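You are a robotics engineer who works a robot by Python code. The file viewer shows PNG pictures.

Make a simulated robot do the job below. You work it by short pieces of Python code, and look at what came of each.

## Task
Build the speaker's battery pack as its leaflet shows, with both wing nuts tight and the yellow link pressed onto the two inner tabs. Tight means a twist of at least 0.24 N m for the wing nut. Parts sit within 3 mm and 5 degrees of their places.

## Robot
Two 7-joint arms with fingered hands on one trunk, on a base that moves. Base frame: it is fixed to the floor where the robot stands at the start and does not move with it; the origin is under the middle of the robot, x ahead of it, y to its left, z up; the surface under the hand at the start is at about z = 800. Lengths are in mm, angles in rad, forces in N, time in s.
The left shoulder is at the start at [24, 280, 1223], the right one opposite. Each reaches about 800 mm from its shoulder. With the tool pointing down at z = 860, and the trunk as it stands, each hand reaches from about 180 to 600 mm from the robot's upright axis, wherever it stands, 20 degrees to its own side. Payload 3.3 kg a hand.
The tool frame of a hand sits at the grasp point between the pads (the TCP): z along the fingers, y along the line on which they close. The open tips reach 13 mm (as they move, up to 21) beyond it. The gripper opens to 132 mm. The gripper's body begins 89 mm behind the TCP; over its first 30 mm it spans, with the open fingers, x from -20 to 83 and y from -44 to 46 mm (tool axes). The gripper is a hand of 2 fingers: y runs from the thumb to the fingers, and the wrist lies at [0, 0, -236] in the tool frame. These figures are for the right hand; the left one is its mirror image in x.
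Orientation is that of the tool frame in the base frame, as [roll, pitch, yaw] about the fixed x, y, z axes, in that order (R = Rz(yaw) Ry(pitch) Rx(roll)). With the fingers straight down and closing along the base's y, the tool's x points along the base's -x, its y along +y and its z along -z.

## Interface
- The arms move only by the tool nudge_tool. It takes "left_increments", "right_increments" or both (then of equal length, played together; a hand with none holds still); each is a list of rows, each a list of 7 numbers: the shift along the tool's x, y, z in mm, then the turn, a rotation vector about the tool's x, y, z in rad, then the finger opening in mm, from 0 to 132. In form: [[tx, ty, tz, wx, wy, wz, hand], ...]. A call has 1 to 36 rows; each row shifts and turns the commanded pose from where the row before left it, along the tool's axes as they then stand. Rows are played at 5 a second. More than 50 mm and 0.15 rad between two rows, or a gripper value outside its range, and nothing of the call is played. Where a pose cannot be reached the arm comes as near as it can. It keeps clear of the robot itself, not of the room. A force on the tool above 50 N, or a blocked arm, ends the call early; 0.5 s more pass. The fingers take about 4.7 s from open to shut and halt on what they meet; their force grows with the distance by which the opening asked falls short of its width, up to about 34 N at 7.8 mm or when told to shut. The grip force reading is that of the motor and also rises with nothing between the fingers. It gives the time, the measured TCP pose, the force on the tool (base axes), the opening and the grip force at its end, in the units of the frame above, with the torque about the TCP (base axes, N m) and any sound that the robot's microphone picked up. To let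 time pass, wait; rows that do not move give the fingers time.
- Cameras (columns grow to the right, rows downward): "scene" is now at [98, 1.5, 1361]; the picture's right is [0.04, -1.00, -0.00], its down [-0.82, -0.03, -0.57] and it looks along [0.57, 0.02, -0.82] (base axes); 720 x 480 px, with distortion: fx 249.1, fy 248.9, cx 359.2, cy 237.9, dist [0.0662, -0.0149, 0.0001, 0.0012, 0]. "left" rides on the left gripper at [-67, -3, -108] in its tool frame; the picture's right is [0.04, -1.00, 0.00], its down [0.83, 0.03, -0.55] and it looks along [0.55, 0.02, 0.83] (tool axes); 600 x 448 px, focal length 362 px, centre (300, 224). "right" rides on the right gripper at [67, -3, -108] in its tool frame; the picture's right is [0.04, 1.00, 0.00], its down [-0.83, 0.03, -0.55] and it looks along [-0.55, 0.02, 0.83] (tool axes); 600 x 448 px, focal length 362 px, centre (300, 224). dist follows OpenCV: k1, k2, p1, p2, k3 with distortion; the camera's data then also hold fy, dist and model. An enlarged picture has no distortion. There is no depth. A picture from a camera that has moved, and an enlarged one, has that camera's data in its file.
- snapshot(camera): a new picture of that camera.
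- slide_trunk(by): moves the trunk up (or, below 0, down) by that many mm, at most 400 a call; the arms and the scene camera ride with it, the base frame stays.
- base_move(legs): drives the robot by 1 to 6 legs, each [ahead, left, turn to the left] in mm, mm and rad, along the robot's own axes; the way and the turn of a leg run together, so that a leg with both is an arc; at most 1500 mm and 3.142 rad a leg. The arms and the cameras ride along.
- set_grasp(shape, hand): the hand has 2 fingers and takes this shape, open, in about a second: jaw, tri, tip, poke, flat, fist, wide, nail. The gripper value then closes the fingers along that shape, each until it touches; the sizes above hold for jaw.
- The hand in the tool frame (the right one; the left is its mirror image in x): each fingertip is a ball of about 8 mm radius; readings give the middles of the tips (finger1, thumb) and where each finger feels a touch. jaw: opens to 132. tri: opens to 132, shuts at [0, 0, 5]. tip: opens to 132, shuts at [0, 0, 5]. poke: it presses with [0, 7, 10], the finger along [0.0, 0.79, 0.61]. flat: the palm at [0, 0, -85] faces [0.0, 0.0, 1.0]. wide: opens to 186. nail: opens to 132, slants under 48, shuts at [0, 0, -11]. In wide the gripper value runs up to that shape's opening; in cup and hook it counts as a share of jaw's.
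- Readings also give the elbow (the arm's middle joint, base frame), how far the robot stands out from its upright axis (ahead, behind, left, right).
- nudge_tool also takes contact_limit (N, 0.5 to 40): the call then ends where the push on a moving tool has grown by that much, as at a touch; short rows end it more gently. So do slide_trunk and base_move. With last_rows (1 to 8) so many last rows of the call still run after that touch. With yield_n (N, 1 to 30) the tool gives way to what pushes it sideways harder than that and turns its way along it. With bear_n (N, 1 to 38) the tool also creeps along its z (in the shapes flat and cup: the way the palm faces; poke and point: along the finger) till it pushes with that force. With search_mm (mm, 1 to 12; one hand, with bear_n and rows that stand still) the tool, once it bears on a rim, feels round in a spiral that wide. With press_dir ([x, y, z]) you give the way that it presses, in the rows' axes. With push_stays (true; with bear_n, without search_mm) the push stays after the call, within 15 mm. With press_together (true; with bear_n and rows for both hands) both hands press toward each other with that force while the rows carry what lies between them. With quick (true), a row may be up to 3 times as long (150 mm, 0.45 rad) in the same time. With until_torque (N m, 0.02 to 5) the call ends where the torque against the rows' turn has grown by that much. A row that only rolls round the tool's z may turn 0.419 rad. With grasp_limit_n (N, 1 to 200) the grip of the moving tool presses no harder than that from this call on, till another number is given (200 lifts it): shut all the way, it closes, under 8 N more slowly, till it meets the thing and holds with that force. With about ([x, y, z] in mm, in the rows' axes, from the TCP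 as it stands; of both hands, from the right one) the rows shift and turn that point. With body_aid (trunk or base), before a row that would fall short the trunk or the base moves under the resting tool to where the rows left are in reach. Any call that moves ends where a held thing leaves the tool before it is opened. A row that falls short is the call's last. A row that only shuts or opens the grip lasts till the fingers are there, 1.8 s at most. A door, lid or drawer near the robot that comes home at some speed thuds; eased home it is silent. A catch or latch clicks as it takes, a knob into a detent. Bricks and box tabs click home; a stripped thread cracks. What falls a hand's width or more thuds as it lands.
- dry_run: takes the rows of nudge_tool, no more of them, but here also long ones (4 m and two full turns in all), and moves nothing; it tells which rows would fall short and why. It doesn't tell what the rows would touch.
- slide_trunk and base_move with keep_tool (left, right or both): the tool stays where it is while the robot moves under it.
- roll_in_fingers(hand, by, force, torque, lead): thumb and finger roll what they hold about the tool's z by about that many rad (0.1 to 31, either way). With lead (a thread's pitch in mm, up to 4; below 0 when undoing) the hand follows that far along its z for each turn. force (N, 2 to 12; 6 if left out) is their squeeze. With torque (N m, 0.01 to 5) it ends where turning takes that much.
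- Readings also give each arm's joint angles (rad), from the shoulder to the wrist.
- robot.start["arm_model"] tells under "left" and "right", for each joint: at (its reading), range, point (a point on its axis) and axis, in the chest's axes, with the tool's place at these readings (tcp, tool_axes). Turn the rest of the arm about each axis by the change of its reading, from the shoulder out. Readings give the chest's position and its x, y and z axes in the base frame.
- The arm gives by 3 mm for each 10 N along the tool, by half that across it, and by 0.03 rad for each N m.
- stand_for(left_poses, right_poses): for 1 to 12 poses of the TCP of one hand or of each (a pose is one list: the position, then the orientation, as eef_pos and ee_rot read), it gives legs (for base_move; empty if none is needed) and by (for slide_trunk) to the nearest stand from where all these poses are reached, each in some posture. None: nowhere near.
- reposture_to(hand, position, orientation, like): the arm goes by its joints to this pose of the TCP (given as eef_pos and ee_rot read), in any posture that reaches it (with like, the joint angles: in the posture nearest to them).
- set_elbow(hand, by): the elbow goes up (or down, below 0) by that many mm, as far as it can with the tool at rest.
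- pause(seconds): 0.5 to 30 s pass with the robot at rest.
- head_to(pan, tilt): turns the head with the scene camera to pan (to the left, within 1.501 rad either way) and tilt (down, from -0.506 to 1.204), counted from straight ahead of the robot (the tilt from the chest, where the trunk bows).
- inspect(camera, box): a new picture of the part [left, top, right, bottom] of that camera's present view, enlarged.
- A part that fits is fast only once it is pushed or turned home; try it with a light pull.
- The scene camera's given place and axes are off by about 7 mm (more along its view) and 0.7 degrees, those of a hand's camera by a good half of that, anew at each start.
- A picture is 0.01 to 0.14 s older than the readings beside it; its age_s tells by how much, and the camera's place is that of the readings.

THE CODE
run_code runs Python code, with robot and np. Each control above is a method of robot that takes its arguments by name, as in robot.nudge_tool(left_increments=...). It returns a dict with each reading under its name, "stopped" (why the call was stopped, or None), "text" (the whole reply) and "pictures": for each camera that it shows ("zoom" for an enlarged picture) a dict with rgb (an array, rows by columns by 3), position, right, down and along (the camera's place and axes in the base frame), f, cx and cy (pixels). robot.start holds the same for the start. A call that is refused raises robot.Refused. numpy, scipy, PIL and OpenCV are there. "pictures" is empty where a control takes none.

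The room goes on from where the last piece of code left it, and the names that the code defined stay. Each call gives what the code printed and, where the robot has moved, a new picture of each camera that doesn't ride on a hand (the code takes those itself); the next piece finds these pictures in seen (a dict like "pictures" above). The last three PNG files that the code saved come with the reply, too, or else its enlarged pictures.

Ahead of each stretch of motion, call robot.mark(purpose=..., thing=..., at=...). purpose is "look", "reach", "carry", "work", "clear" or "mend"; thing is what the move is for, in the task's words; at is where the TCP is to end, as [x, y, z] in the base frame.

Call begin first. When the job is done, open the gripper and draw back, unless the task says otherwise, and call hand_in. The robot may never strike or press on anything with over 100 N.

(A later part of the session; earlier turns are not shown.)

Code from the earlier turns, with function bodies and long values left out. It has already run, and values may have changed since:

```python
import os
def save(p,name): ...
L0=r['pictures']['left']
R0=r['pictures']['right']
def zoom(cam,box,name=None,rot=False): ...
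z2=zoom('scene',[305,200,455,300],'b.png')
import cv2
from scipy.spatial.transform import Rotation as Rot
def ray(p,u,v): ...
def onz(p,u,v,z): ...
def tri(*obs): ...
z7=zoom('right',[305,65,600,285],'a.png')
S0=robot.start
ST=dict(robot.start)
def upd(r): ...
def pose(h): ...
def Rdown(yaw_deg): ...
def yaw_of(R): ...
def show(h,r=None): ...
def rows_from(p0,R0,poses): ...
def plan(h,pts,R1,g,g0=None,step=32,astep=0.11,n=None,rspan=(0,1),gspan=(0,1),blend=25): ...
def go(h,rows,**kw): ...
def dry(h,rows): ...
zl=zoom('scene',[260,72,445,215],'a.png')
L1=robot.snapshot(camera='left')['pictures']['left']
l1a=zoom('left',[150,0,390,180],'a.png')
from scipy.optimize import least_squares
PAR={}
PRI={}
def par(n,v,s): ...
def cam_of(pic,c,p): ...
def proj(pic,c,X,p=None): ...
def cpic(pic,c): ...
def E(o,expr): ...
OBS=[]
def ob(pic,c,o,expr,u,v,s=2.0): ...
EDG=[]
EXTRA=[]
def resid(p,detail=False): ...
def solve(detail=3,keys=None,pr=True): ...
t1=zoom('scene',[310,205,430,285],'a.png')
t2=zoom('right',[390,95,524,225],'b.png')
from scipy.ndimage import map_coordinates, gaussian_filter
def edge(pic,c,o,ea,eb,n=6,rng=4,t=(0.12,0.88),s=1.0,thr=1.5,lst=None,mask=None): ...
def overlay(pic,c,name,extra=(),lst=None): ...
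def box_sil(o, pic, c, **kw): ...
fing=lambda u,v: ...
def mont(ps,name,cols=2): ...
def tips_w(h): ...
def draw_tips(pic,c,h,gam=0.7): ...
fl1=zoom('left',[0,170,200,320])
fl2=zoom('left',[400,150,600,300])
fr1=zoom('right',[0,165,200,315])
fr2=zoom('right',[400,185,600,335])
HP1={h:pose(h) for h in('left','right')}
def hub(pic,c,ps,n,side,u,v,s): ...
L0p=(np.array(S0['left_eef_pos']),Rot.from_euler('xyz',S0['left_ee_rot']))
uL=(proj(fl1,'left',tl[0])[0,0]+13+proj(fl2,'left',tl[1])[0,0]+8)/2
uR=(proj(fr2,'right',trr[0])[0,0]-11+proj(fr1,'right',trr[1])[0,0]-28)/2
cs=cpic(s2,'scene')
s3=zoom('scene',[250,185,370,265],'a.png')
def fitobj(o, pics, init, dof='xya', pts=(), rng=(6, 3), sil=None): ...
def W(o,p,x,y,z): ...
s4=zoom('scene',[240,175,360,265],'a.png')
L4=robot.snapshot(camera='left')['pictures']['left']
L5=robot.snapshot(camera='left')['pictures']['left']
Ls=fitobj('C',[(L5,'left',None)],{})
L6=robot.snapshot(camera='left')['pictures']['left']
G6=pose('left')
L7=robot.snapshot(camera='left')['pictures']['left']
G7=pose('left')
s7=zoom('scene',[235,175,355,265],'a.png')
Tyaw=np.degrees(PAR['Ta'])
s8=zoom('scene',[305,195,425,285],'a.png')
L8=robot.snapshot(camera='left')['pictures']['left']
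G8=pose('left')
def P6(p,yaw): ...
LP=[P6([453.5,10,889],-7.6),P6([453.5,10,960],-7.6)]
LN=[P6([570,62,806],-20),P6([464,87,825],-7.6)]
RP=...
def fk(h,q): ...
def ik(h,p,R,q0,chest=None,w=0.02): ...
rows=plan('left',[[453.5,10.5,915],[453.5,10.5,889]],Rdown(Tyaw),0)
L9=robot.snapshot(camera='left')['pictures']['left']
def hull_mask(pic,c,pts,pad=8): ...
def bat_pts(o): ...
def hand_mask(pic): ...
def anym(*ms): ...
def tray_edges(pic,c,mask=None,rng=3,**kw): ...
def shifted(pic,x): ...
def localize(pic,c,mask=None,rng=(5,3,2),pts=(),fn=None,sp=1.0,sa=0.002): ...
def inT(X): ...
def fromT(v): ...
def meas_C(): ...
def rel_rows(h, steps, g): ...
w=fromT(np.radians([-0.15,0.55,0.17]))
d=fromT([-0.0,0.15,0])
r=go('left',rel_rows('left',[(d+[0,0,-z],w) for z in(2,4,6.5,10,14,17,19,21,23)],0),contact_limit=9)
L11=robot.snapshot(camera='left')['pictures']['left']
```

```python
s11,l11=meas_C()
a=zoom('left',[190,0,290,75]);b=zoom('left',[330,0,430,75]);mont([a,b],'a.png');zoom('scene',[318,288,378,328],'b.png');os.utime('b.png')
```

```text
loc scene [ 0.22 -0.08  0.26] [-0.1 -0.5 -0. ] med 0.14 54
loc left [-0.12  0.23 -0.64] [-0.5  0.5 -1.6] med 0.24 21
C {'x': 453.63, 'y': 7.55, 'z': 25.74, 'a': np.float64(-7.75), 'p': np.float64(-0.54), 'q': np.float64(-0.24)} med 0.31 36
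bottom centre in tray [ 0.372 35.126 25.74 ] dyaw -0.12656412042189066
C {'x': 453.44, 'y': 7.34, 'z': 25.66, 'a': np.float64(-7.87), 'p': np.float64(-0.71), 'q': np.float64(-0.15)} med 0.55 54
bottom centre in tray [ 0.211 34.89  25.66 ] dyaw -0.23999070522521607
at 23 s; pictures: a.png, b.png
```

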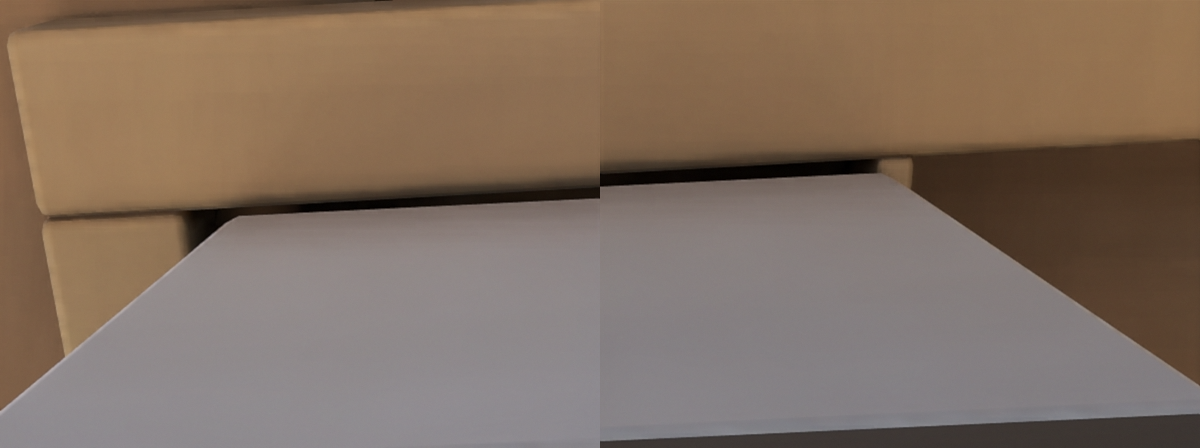

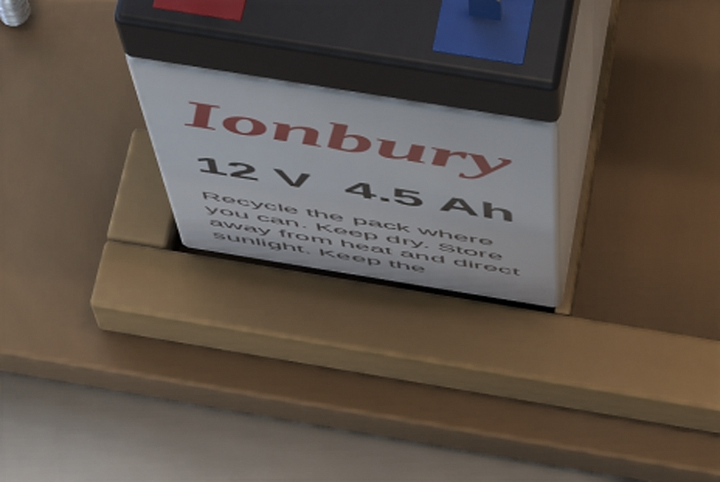

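```python
w=fromT(np.radians([0.5,0,0.15]));d=fromT([-0.1,1.2,0])
robot.mark(purpose='carry',thing='left battery',at=[453.4,12,889])
r=go('left',rel_rows('left',[(d*0.5+[0,0,1.0],w*0.5),(d+[0,0,1.2],w)],0))
s12,l12=meas_C()
```

```text
left t 24.1 pos [453.6  10.3 904.6] yaw -7.60 z [-0.009  0.005 -1.   ] F [0.6, 0.3, -12.1] T [-0.13, -0.04, 0.05] w 61.6 gf 34.2 tips [[-0.1, 38.3, 5.2], [-0.3, -41.1, 3.8]] stop None
loc scene [ 0.16 -0.05  0.3 ] [-0.2 -0.5  0.1] med 0.11 55
loc left [0.42 0.13 0.05] [-1.   0.5 -0.7] med 0.2 22
C {'x': 453.47, 'y': 8.92, 'z': 25.88, 'a': np.float64(-7.39), 'p': np.float64(0.03), 'q': np.float64(-0.25)} med 0.4 36
bottom centre in tray [ 0.032 36.464 25.882] dyaw 0.23383653763471784
C {'x': 453.26, 'y': 8.71, 'z': 25.86, 'a': np.float64(-7.55), 'p': np.float64(-0.16), 'q': np.float64(-0.14)} med 0.48 53
bottom centre in tray [-0.148 36.228 25.857] dyaw 0.07343315766863366
at 24 s; pictures: scene, a.png, b.png
```

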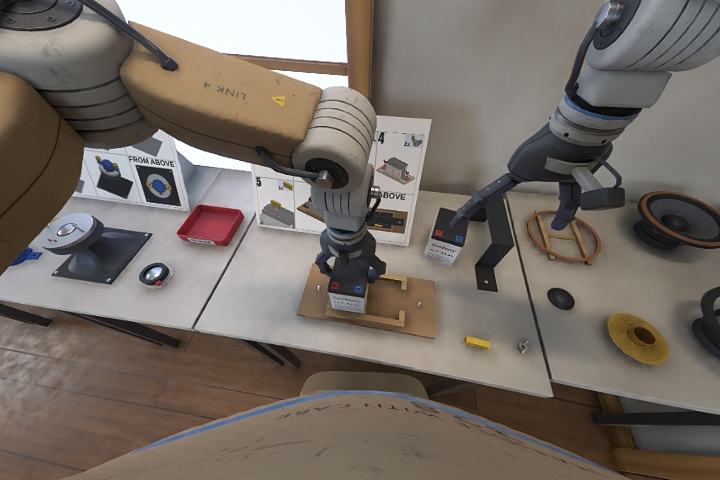

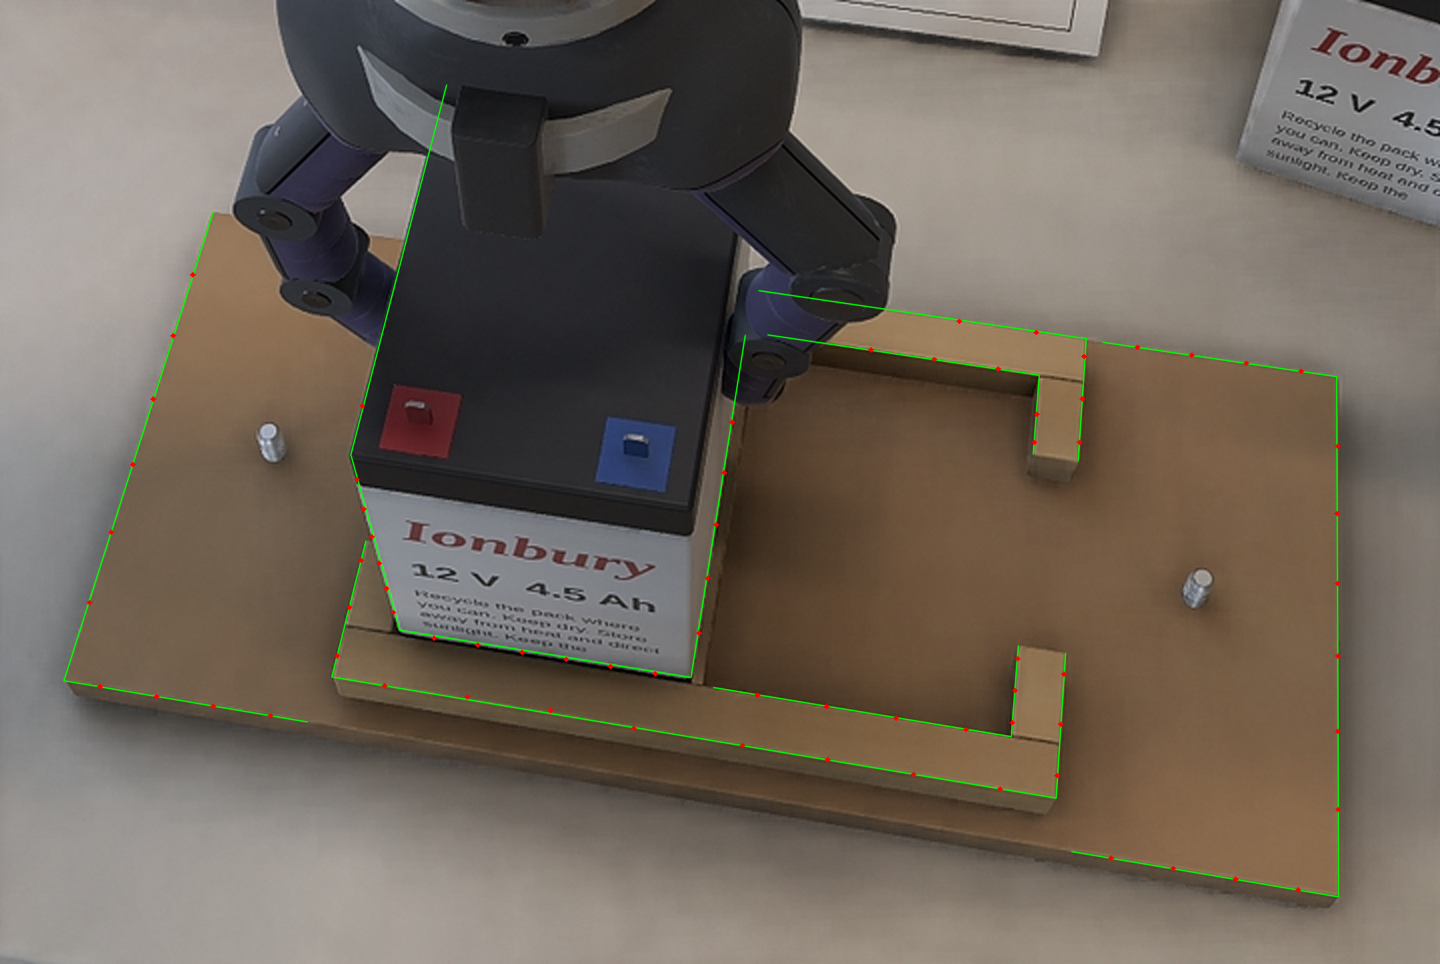

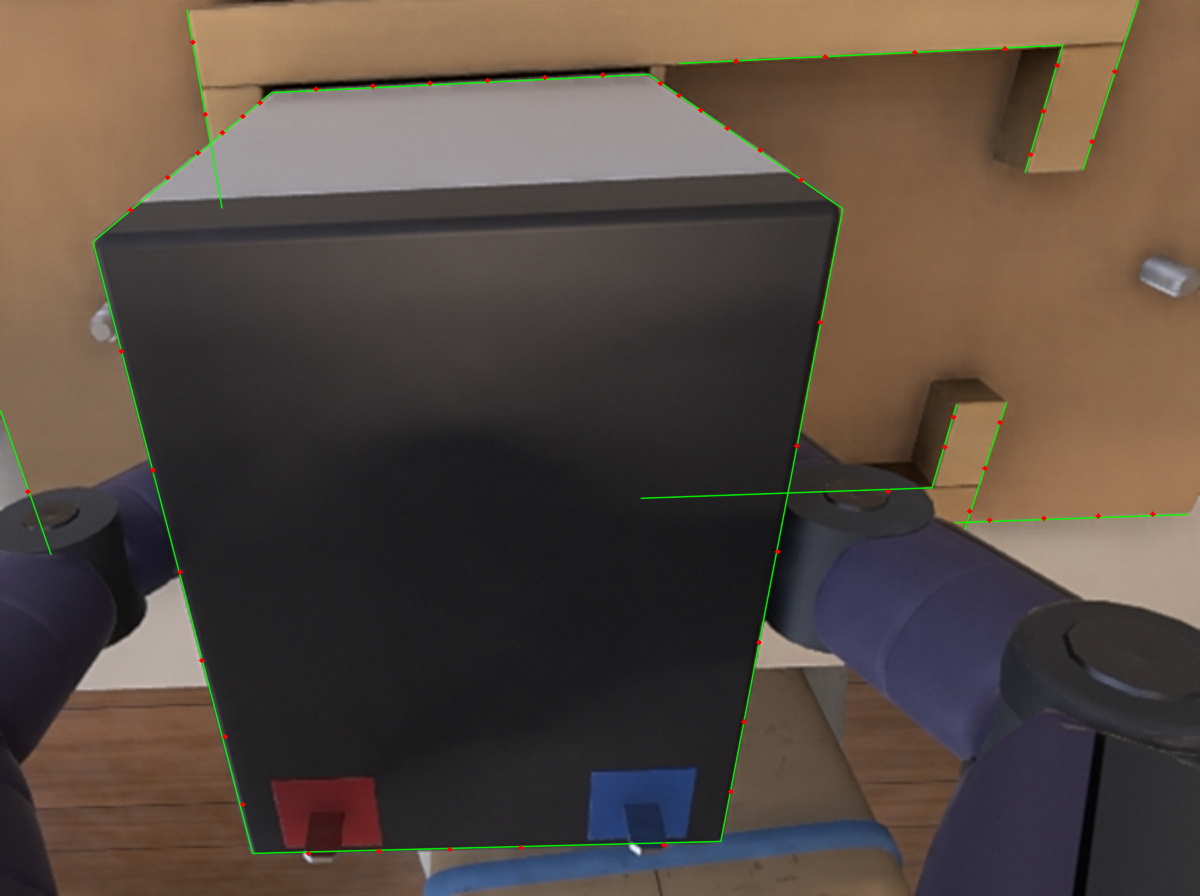

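```python
d=fromT([0.1,1.3,0]);w0=np.zeros(3)
r=go('left',rel_rows('left',[(d,w0)]+[(d+[0,0,-z],w0) for z in(0.7,2,4,7,10,13,15,17,19)],0),contact_limit=9)
L13=robot.snapshot(camera='left')['pictures']['left'];save(L13,'b.png');s13=zoom('scene',[290,240,445,345],'a.png')
```

```text
left t 26.8 pos [453.6  13.1 890.6] yaw -7.43 z [-0.008  0.008 -1.   ] F [-0.6, -0.5, -13.0] T [-0.04, 0.01, 0.0] w 61.6 gf 34.0 tips [[-0.1, 38.3, 5.2], [-0.3, -41.1, 3.8]] stop stopped in row 10 (left hand): the force on the tool changed by as much as was asked; the commanded pose now lies on the row's line, as far along as the tool got
at 27 s; pictures: scene, b.png, a.png
```

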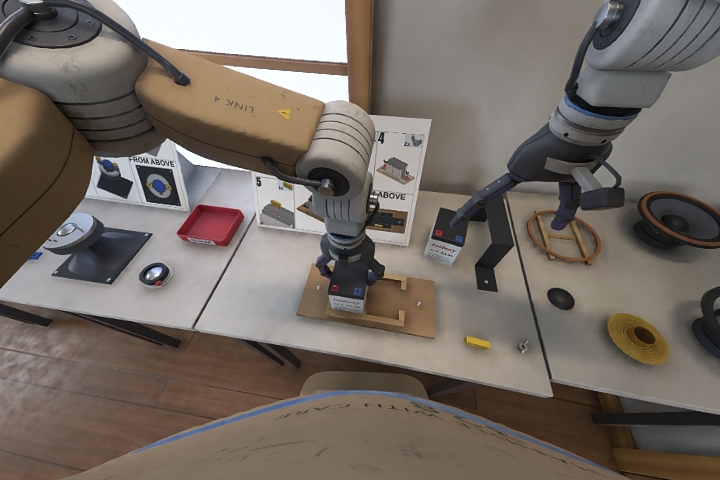

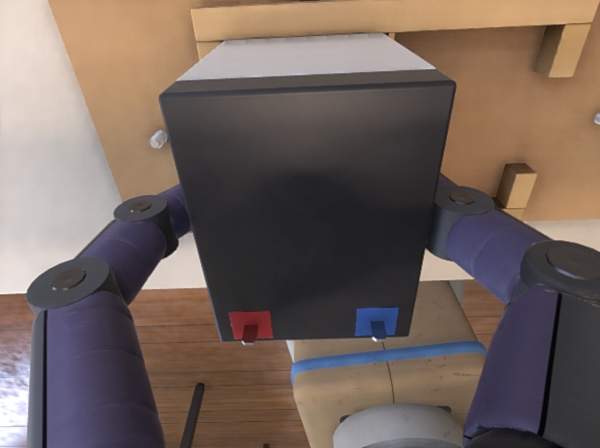

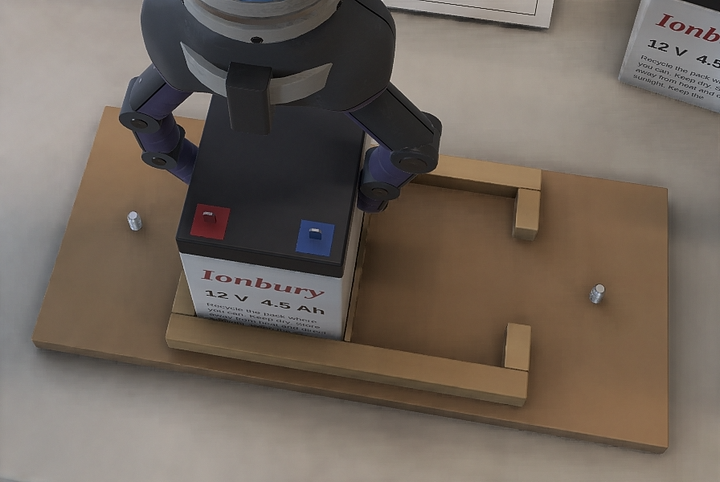

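```python
robot.mark(purpose='clear',thing='left battery',at=[490,190,985])
r=go('left',[[0,0,0.8,0,0,0,70],[0,0,0,0,0,0,88]])
p,R=pose('left')
rows=plan('left',[[p[0],p[1],965],[490,190,985]],Rdown(Tyaw),88,step=32,blend=25);dry('left',rows)
if ST['left_gripper_width']>80: r=go('left',rows)
s14=zoom('scene',[285,180,525,340],'a.png');R14=robot.snapshot(camera='right')['pictures']['right'];save(R14,'b.png');L14=robot.snapshot(camera='left')['pictures']['left'];save(L14,'c.png')
```

```text
left t 28.1 pos [454.5  10.5 889.8] yaw -7.43 z [-0.008  0.008 -1.   ] F [0.8, 0.3, 0.5] T [0.0, 0.02, 0.0] w 84.9 gf 0.1 tips [[0.0, 52.0, 5.2], [-0.4, -53.3, 4.3]] stop None
every row is in reach
left fingertips at the last pose, as now bent (base frame): [[496.0, 244.0, 979.0], [482.0, 140.0, 980.0]]
left t 31.1 pos [489.6 190.8 983.4] yaw -7.65 z [-0.002  0.001 -1.   ] F [-0.1, -0.3, 0.0] T [0.03, 0.01, 0.0] w 84.7 gf 0.0 tips [[0.0, 52.0, 5.2], [-0.4, -53.3, 4.3]] stop None
at 31 s; pictures: scene, a.png, b.png, c.png
```

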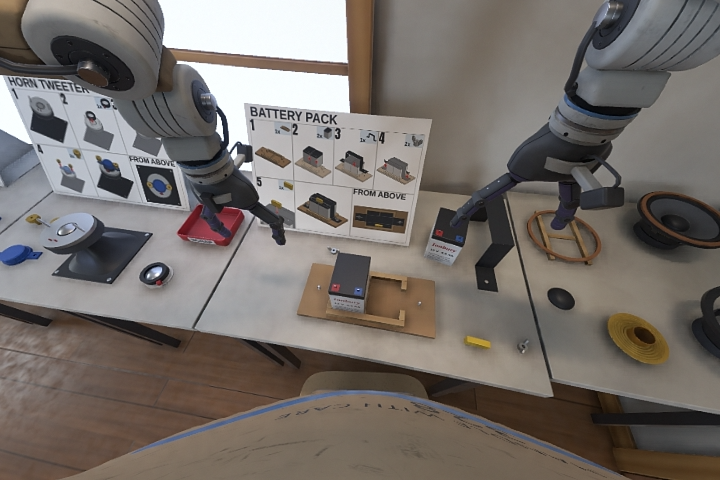

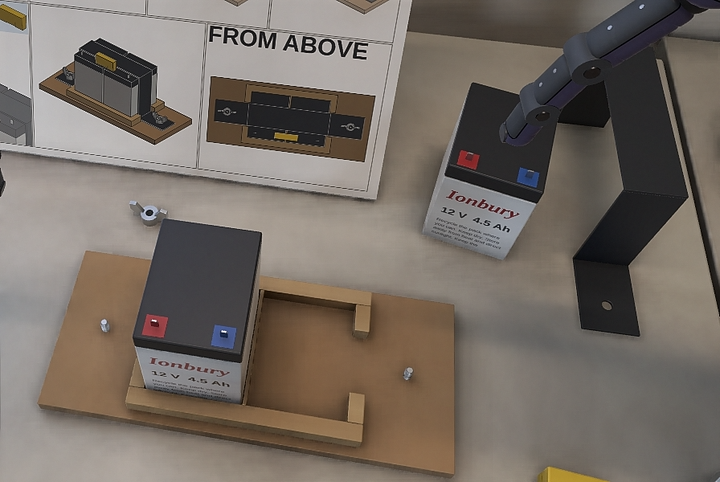

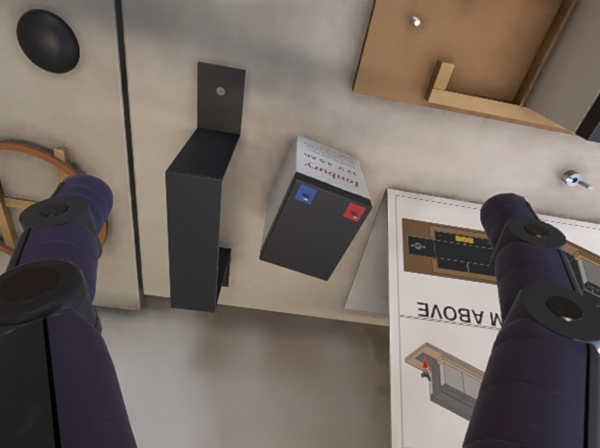

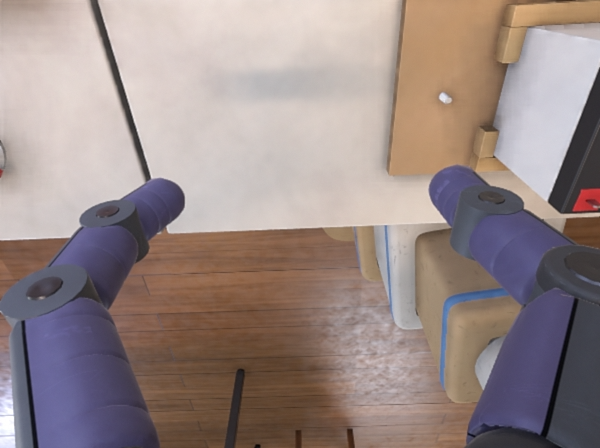

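```python
PAR0=dict(PAR)
c0=E('T','0,37,0')(PAR);PAR.update(Cx=c0[0],Cy=c0[1]+.7,Cz=11.5,Ca=PAR['Ta'],Cp=0,Cq=0)
s14=zoom('scene',[290,240,445,345]);r14=zoom('right',[150,40,450,320])
fitobj('T',[(s14,'scene',hull_mask(s14,'scene',bat_pts('C')))],{},sil=tray_edges,rng=(4,2))
Ls=fitobj('B',[(r14,'right',None)],{});overlay(r14,'right','a.png',lst=Ls)
cs=cpic(seen['scene'],'scene');c0=cpic(zl,'scene');cr=cpic(R14,'right')
print('leaflet bottom',onz(cs,409,246,800),onz(cr,387,189,800),onz(c0,567,467,800),onz(c0,98,415,800))
print('leaflet top',tri((cs,432,120),(c0,638,62)),tri((cs,245,104),(c0,71,24)))
print('table back',onz(cr,145,296,800),onz(cr,385,325,800))
By=np.degrees(PAR['Ba'])+90
rows=plan('right',[[PAR['Bx'],PAR['By'],965],[PAR['Bx'],PAR['By'],930]],Rdown(By),118,g0=132,step=30,rspan=(0,0.9),blend=35);dry('right',rows);print(len(rows))
def dry_poses(h,pl,g=50):
    p0,R0=pose(h);dry(h,rows_from(p0,R0,[(np.array(p,float),Rdown(y) if np.isscalar(y) else y,g) for p,y in pl]))
dry_poses('right',[([594,-216,965],70),([594,-216,877],70),([594,-216,930],70),([500,-160,930],82),([443.7,-66,930],82.4),([443.7,-64,889],82.4),([443.7,-64,960],82.4),([615,-322,960],83),([615,-322,880],83),([615,-322,1010],83),([448.6,-27,1010],-7.6),([448.6,-27,890],-7.6)])
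```

```text
Traceback (most recent call last):
  File "code32", line 5, in <module>
    fitobj('T',[(s14,'scene',hull_mask(s14,'scene',bat_pts('C')))],{},sil=tray_edges,rng=(4,2))
    ~~~~~~^^^^^^^^^^^^^^^^^^^^^^^^^^^^^^^^^^^^^^^^^^^^^^^^^^^^^^^^^^^^^^^^^^^^^^^^^^^^^^^^^^^^^
  File "code18", line 8, in fitobj
    for pic,c,mask in pics: (sil or box_sil)(o,pic,c,rng=rg,lst=L,mask=mask)
                            ~~~~~~~~~~~~~~~~^^^^^^^^^^^^^^^^^^^^^^^^^^^^^^^^
TypeError: tray_edges() got multiple values for argument 'mask'
at 31 s; pictures: 104_zoom.png, 105_zoom.png
```

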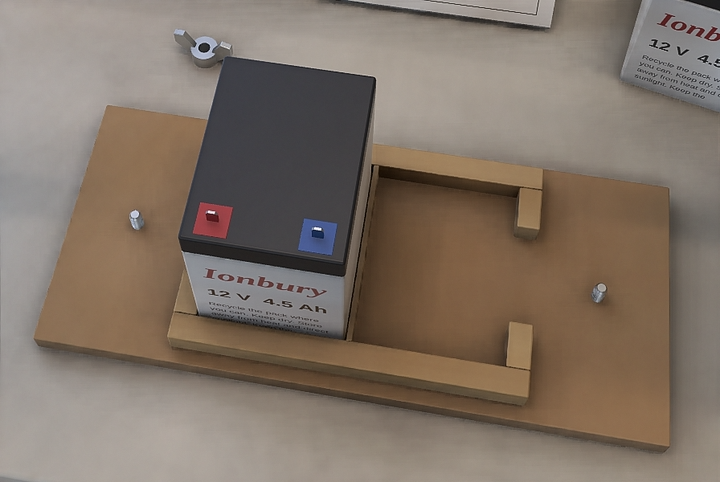

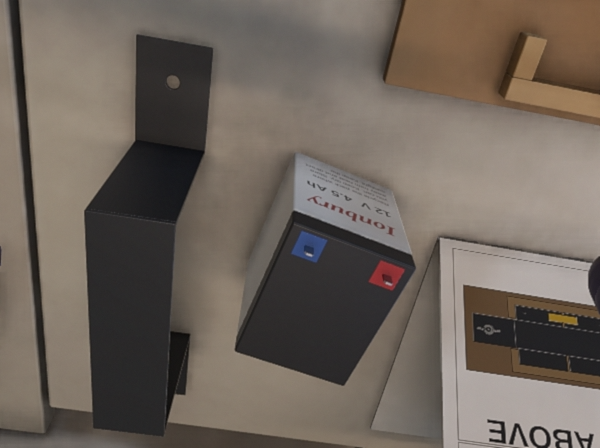

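```python
tsil=lambda o,pic,c,**kw: tray_edges(pic,c,**kw)
fitobj('T',[(s14,'scene',hull_mask(s14,'scene',bat_pts('C')))],{},sil=tsil,rng=(4,2))
Ls=fitobj('B',[(r14,'right',None)],{});overlay(r14,'right','a.png',lst=Ls)
cs=cpic(robot.snapshot(camera='scene')['pictures']['scene'],'scene');c0=cpic(zl,'scene');cr=cpic(R14,'right')
print('leaflet bottom',onz(cs,409,246,800),onz(cr,387,189,800),onz(c0,567,467,800),onz(c0,98,415,800))
print('leaflet top',tri((cs,432,120),(c0,638,62)),tri((cs,245,104),(c0,71,24)))
print('table back',onz(cr,145,296,800),onz(cr,385,325,800))
By=np.degrees(PAR['Ba'])+90
rows=plan('right',[[PAR['Bx'],PAR['By'],965],[PAR['Bx'],PAR['By'],930]],Rdown(By),118,g0=132,step=30,rspan=(0,0.9),blend=35);dry('right',rows);print(len(rows))
def dry_poses(h,pl,g=50):
    p0,R0=pose(h);dry(h,rows_from(p0,R0,[(np.array(p,float),Rdown(y) if np.isscalar(y) else y,g) for p,y in pl]))
dry_poses('right',[([594,-216,965],70),([594,-216,877],70),([594,-216,930],70),([500,-160,930],82),([443.7,-66,930],82.4),([443.7,-64,889],82.4),([443.7,-64,960],82.4),([615,-322,960],83),([615,-322,880],83),([615,-322,1010],83),([448.6,-27,1010],-7.6),([448.6,-27,890],-7.6)])
```

```text
T {'x': 448.1, 'y': -26.44, 'a': np.float64(-7.65)} med 0.19 63
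B {'x': 591.59, 'y': -218.37, 'a': np.float64(-19.73)} med 0.26 33
leaflet bottom [ 597.265 -134.595  800.   ] [ 595.744 -132.612  800.   ] [ 600.169 -133.106  800.   ] [652.909 285.441 800.   ]
leaflet top (array([ 721.056, -146.659, 1076.348]), [0.01, 0.01]) (array([ 794.3  ,  262.326, 1066.365]), [1.28, 1.28])
table back [ 777.624 -434.774  800.   ] [818.005 -95.144 800.   ]
every row is in reach
right fingertips at the last pose, as now bent (base frame): [[521.0, -194.0, 926.0], [660.0, -244.0, 926.0]]
15
every row is in reach
right fingertips at the last pose, as now bent (base frame): [[457.0, 46.0, 886.0], [438.0, -101.0, 886.0]]
at 31 s; pictures: scene, a.png
```

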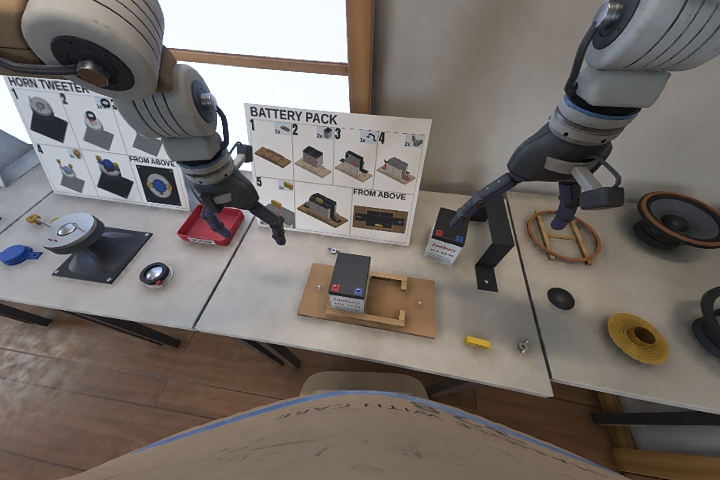

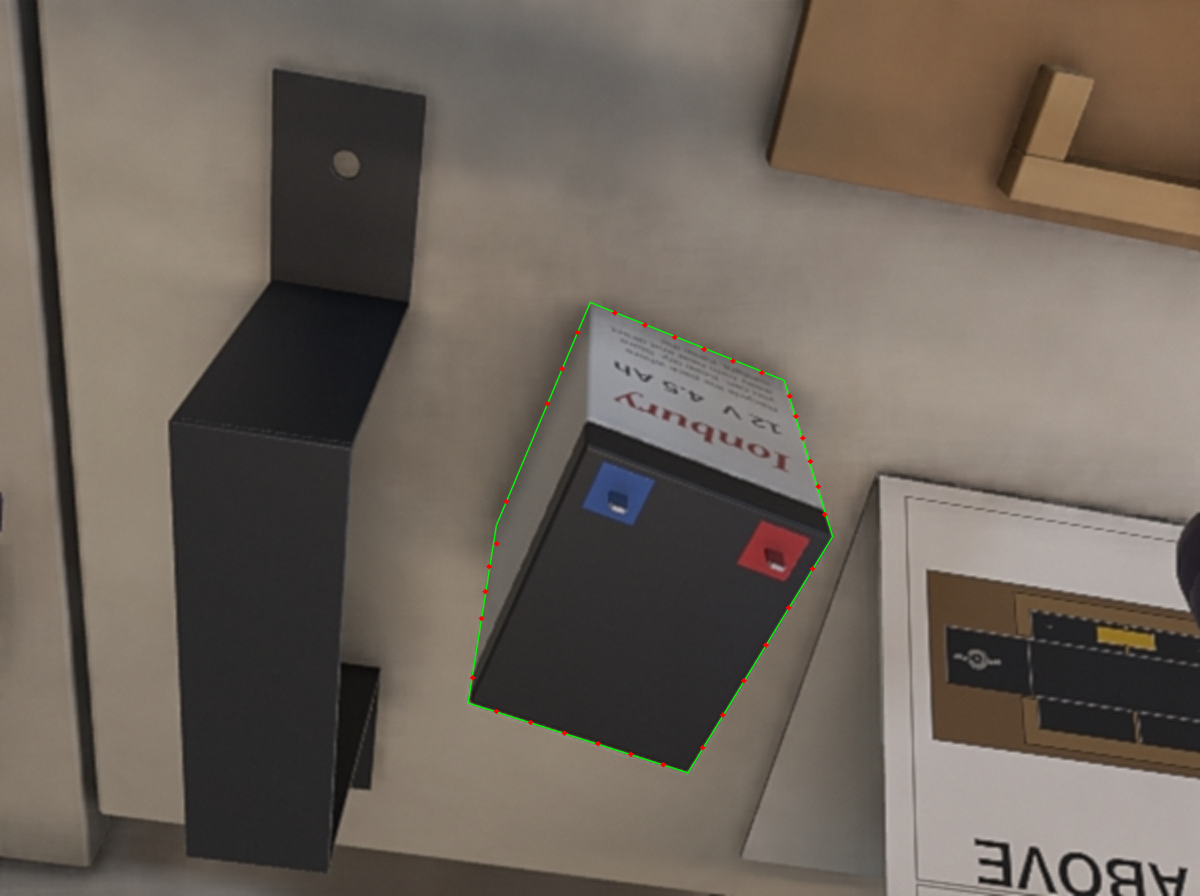

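```python
robot.mark(purpose='reach',thing='right battery',at=[592.5,-217.5,877])
r=go('right',plan('right',[[592.5,-217.5,965],[592.5,-217.5,932]],Rdown(By),118,g0=132,step=30,astep=0.125,rspan=(0,0.95),blend=35))
r15=zoom('right',[100,0,500,300]);s15=zoom('scene',[400,180,520,275],'b.png')
Ls=fitobj('B',[(r15,'right',None)],{},rng=(8,4,2));overlay(r15,'right','a.png',lst=Ls)
```

```text
right t 34.7 pos [ 591.5 -218.6  933.7] yaw 70.28 z [ 0.002 -0.002 -1.   ] F [0.2, 0.1, 0.4] T [0.01, 0.01, -0.02] w 118.2 gf 0.0 tips [[0.3, 67.7, 5.6], [-0.6, -68.0, 4.7]] stop None
B {'x': 591.66, 'y': -218.12, 'a': np.float64(-19.8)} med 0.78 19
at 35 s; pictures: scene, b.png, a.png
```

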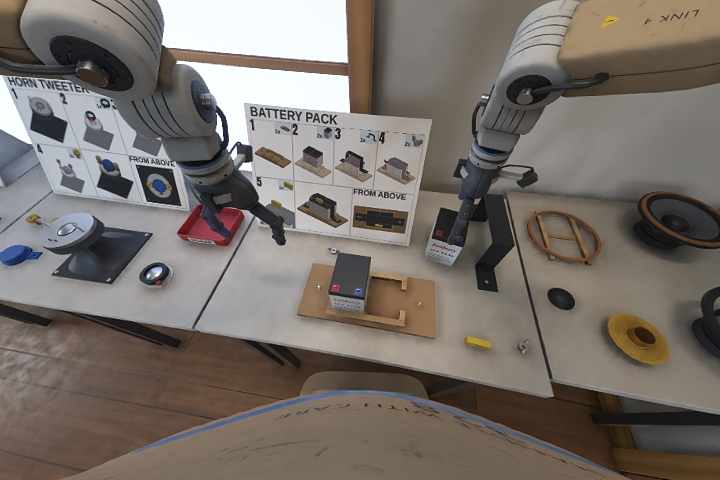

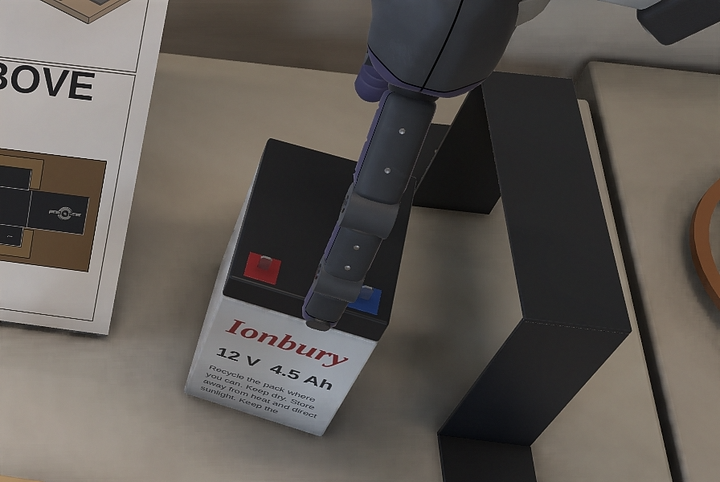

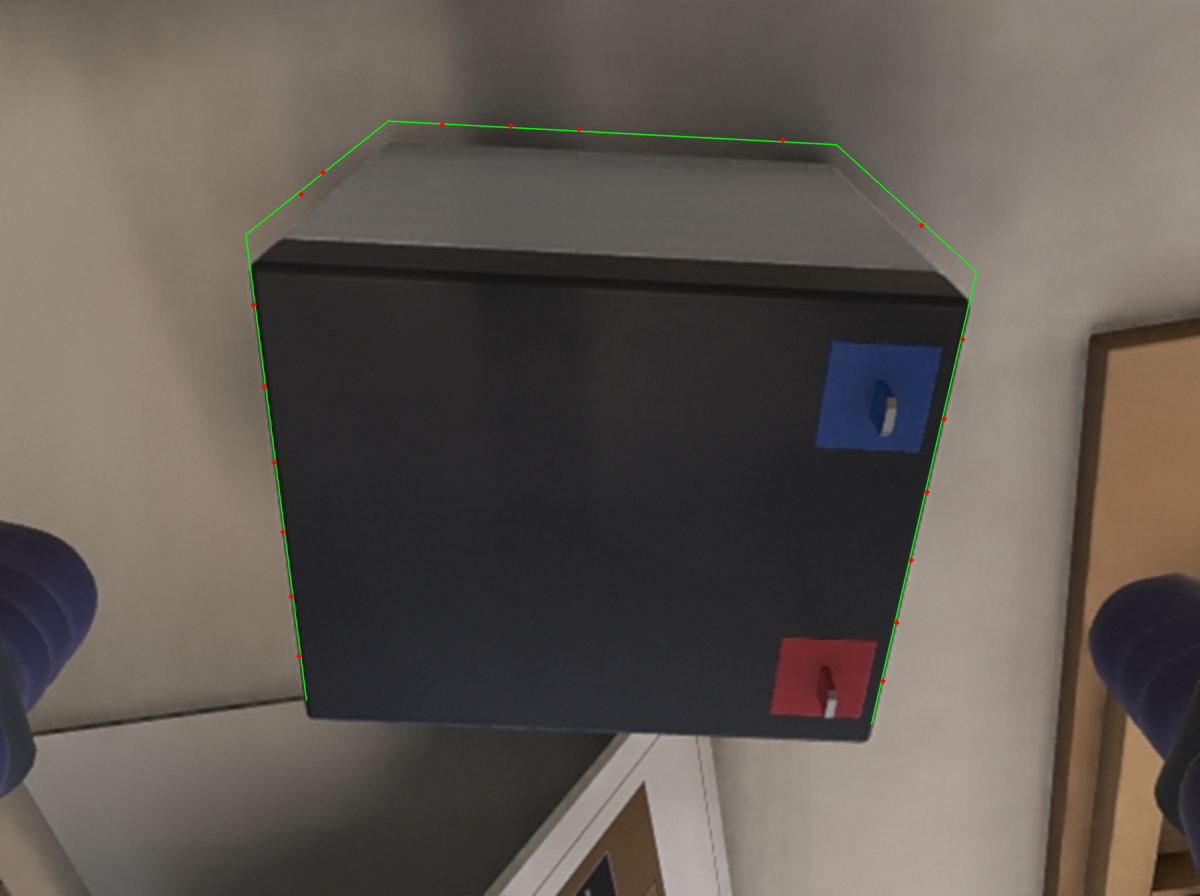

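```python
def tool_of(pic,h):
    s=-1 if h=='left' else 1
    Rc=np.array([pic['right'],pic['down'],pic['along']]).T
    return Rc
for pic,ps in((L0,L0p),(L1,HP1['left']),(L5,G6),(L6,G6),(L7,G7),(L8,G8),(L14,pose('left')),(R0,(np.array(S0['right_eef_pos']),Rot.from_euler('xyz',S0['right_ee_rot']))),(fr1,HP1['right']),(r15,pose('right'))):
    print(pic['position'],ps[1].inv().apply(pic['position']-ps[0]),ps[1].inv().apply(pic['right']).round(4)*1000,ps[1].inv().apply(pic['along']).round(4)*1000)
for pic in(z2,t1,s3,s4,s7,s8,s14,s15): print(pic['position'],pic['along']*1000,pic['right']*1000)
```

```text
[ 409.1   49.  1183.7] [ -66.488   -3.975 -109.369] [  41.3 -999.2   -0.8] [553.4  22.2 832.7]
[ 508.9  252.1 1126.5] [ -65.654   -3.323 -106.696] [  41.6 -999.1   -0.6] [549.9  22.5 834.8]
[544.7 166.3 987.1] [ -66.708   -4.546 -109.66 ] [  42.  -999.2   -0.6] [552.   22.7 833.6]
[545.3 168.3 985.6] [ -67.118   -2.496 -108.162] [  41.1 -999.1    0.4] [551.3  23.  834. ]
[ 545.4  167.5 1035.1] [ -67.039   -3.809 -107.96 ] [  42.6 -999.1   -0.7] [552.2  22.9 833.4]
[ 521.8   23.1 1033.9] [ -67.417   -3.987 -107.021] [  40.2 -999.2    1.5] [553.1  23.6 832.8]
[ 555.   179.1 1090.9] [ -66.402   -3.019 -107.602] [  41.7 -999.2    0.2] [553.5  23.3 832.5]
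[ 284.9 -212.1 1162.3] [  67.81    -1.524 -108.931] [ 40.6 999.2  -1.6] [-552.3   23.8  833.2]
[ 284.5 -212.1 1163.2] [  68.21    -1.924 -109.331] [ 39.8 999.2  -0.7] [-552.2   22.6  833.4]
[ 570.4 -281.6 1041.8] [  66.533   -1.677 -108.03 ] [ 41.6 999.2   0.4] [-554.8   22.8  831.7]
[  98.     1.5 1361. ] [ 572.5   21.6 -819.6] [  36.2 -999.3   -1. ]
[  98.3    2.7 1361.6] [ 572.3   20.9 -819.8] [  36.3 -999.3   -0.2]
[  98.4    2.8 1360.9] [ 572.3   20.8 -819.8] [  36.2 -999.3   -0.1]
[  98.7    2.3 1360.8] [ 572.1   21.2 -819.9] [  36.2 -999.3   -0.5]
[ 100.1    2.6 1360.6] [ 571.2   20.9 -820.6] [  36.2 -999.3   -0.3]
[ 100.1    1.4 1360.7] [ 571.2   21.7 -820.5] [  36.2 -999.3   -1.2]
[ 221.7  -21.5 1360.7] [ 572.4   23.2 -819.7] [  40.4 -999.2   -0.1]
[ 222.4  -21.2 1360.7] [ 572.    23.  -819.9] [  40.4 -999.2    0.1]
at 35 s; pictures: none, as the robot has not moved
```

```python
VIEW={}
def vkey(pic): return tuple(np.round(pic['position'],2))
def addview(pic):
    k=vkey(pic)
    if k not in VIEW:
        VIEW[k]=n=f'v{len(VIEW)}'
        for i in range(6): par(f'{n}_{i}',0,0.6 if i<3 else 0.0007)
def cam_of(pic,c,p):
    Rm=np.array([pic['right'],pic['down'],pic['along']]).T
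    U,_,Vt=np.linalg.svd(Rm);Rm=U@Vt
    t=np.array([p[f'{c}_t{i}'] for i in range(3)]);r=np.array([p[f'{c}_r{i}'] for i in range(3)])
    n=None if pic.get('_nom') else VIEW.get(vkey(pic))
    if n: t=t+[p[f'{n}_{i}'] for i in range(3)];r=r+[p[f'{n}_{i}'] for i in range(3,6)]
    return np.array(pic['position'])+Rm@t, Rm@cv2.Rodrigues(r)[0]
def in_tool(pic,h):
    s=-1 if h=='left' else 1;q=dict(pic);al=np.array([-s*.5525,.0229,.8332]);ri=np.array([.0414,s*.9991,0])
    q.update(position=np.array([s*67.,-2.8,-108.]),right=ri,along=al,down=np.cross(al,ri),_nom=True);return q
Tnow={k:PAR[k] for k in('Tx','Ty','Ta')}
for k in('Tx','Ty','Ta'): PAR[k]=PAR0[k]
for k in('Cz','Cp','Cq'): PAR.pop(k,None)
par('Cx',478.7,30);par('Cy',176,30);par('Ca',np.radians(-5.3),.2)
I=(np.zeros(3),Rot.identity())
OBS[:]=[o for o in OBS if not(o[5].startswith('hub') and o[1]!='scene')]
a1,a2,b1,b2=in_tool(fl1,'left'),in_tool(fl2,'left'),in_tool(fr1,'right'),in_tool(fr2,'right')
hub(a1,'left',I,'fd',-1,216,134,4);hub(a1,'left',I,'fm',-1,146,345,4);hub(a2,'left',I,'td',-1,444,129,4)
hub(b1,'right',I,'td',1,161,131,4);hub(b1,'right',I,'tm',1,88,354,6);hub(b2,'right',I,'fd',1,412,132,4);hub(b2,'right',I,'fm',1,494,366,4)
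OBS[:]=[(o[:4]+(4.5,o[5])) if(o[5].startswith('hub') and o[1]=='scene') else o for o in OBS]
EXTRA[:]=[lambda p:[((proj(a1,'left',[0,74.4,5],p)[0,0]+proj(a2,'left',[0,-74.7,5],p)[0,0])/2-uL)/5,((proj(b2,'right',[0,74.4,5],p)[0,0]+proj(b1,'right',[0,-74.7,5],p)[0,0])/2-uR)/5]]
for pic in(z7,t2,l1a,L4,L5,r14,r15): addview(pic)
sq=lambda s:[f'tx+ts,{s}ty+ts,BH',f'tx+ts,{s}ty-ts,BH',f'tx-ts,{s}ty-ts,BH',f'tx-ts,{s}ty+ts,BH']
for e,(u,v) in zip(sq('')+sq('-'),[(385,356.5),(391,318.5),(438,320.5),(430,358.5),(407.5,223),(416,170.5),(471,173.5),(459.5,225.5)]): ob(r15,'right','B',e,u,v,1.2)
for e,(u,v) in zip(sq('')+sq('-'),[(227,311.5),(268,310),(271,337.5),(231,339),(355.5,306.5),(397,305.5),(393,333.5),(354,335)]): ob(L5,'left','C',e,u,v,1.2)
EDG+=fitobj('B',[(r15,'right',None)],dict(x=593,y=-215),rng=(6,3))
EDG+=fitobj('B',[(r14,'right',None)],dict(x=591.6,y=-218.4),rng=(4,2))
EDG+=fitobj('B',[(s15,'scene',lambda u,v:u>350 and v<260)],dict(x=594,y=-216),rng=(6,3))
EDG+=fitobj('C',[(s3,'scene',None)],{},rng=(4,2));EDG+=fitobj('C',[(L4,'left',None)],{},rng=(4,2));EDG+=fitobj('C',[(L5,'left',None)],{},rng=(6,5))
keys=[k for k in PAR if k in PRI]
solve(4,keys,pr=False);print({k:round(PAR[k],4) for k in keys if k[0]!='v'})
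print([[round(PAR[f'{n}_{i}'],2) for i in range(3)] for n in VIEW.values()])
overlay(r15,'right','a.png');overlay(s15,'scene','b.png')
```

```text
B {'x': 592.9, 'y': -214.67, 'a': np.float64(-19.81)} med 0.35 36
B {'x': 591.62, 'y': -218.33, 'a': np.float64(-19.7)} med 0.28 35
B {'x': 593.79, 'y': -216.59, 'a': np.float64(-19.79)} med 0.18 28
C {'x': 478.7, 'y': 175.98, 'a': np.float64(-5.27)} med 0.2 35
C {'x': 478.61, 'y': 176.08, 'a': np.float64(-5.4)} med 0.17 35
C {'x': 479.28, 'y': 175.06, 'a': np.float64(-5.47)} med 0.73 36
left T:-ix,0,bt+fh [589. 383.] [-5.63   1.522]
scene hub fd [ 93. 374.] [-1.052  4.559]
scene hub td [626. 384.] [-2.     4.788]
{'scene_t0': -3.4716, 'scene_r0': 0.0072, 'scene_t1': 0.4008, 'scene_r1': -0.0013, 'scene_t2': 3.6981, 'scene_r2': 0.0104, 'left_t0': -2.0293, 'left_r0': -0.0049, 'left_t1': 2.8259, 'left_r1': 0.0016, 'left_t2': 0.773, 'left_r2': 0.0078, 'right_t0': 0.8733, 'right_r0': -0.0032, 'right_t1': -1.7468, 'right_r1': -0.0049, 'right_t2': 2.9371, 'right_r2': -0.0048, 'zt': 800.1737, 'Tx': 446.8104, 'Ty': -27.4177, 'Ta': -0.1351, 'bx': 64.9082, 'by': 149.7012, 'bt': 11.4638, 'fx': 57.8919, 'fy': 83.805, 'fw': 12.0, 'fh': 14.0824, 'gx': 24.3006, 'dv': 1.3523, 'sy': 114.8994, 'sh': 12.5773, 'BL': 44.4849, 'BW': 34.5917, 'BH': 100.2897, 'tx': -35.3694, 'ty': 22.0759, 'ts': 7.0541, 'Ax': 439.1465, 'Ay': 263.521, 'Aa': 0.1806, 'Bx': 591.8174, 'By': -216.4935, 'Ba': -0.3499, 'Sx': 612.3055, 'Sy': -322.0891, 'Sa': 1.4509, 'sw': 21.6872, 'sl': 75.2587, 'se': 137.3054, 'sH': 104.0067, 'ix': 45.7716, 'iy': 72.7874, 'fd_x': 9.3379, 'fd_y': 69.8109, 'fd_z': -16.5372, 'fm_x': 9.9169, 'fm_y': 58.3371, 'fm_z': -48.3155, 'td_x': 9.2659, 'td_y': -71.423, 'td_z': -15.7981, 'tm_x': 10.6585, 'tm_y': -58.1866, 'tm_z': -47.4077, 'Cx': 477.4935, 'Cy':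 175.1345, 'Ca': -0.0965}
[[-0.61, -0.33, 0.14], [0.34, -0.48, 0.27], [-0.31, 0.3, -0.61], [0.18, 0.43, -0.87], [-0.62, 0.37, 0.78], [1.02, 1.15, 0.3], [-0.36, -1.28, 0.23]]
at 35 s; pictures: a.png, b.png
```

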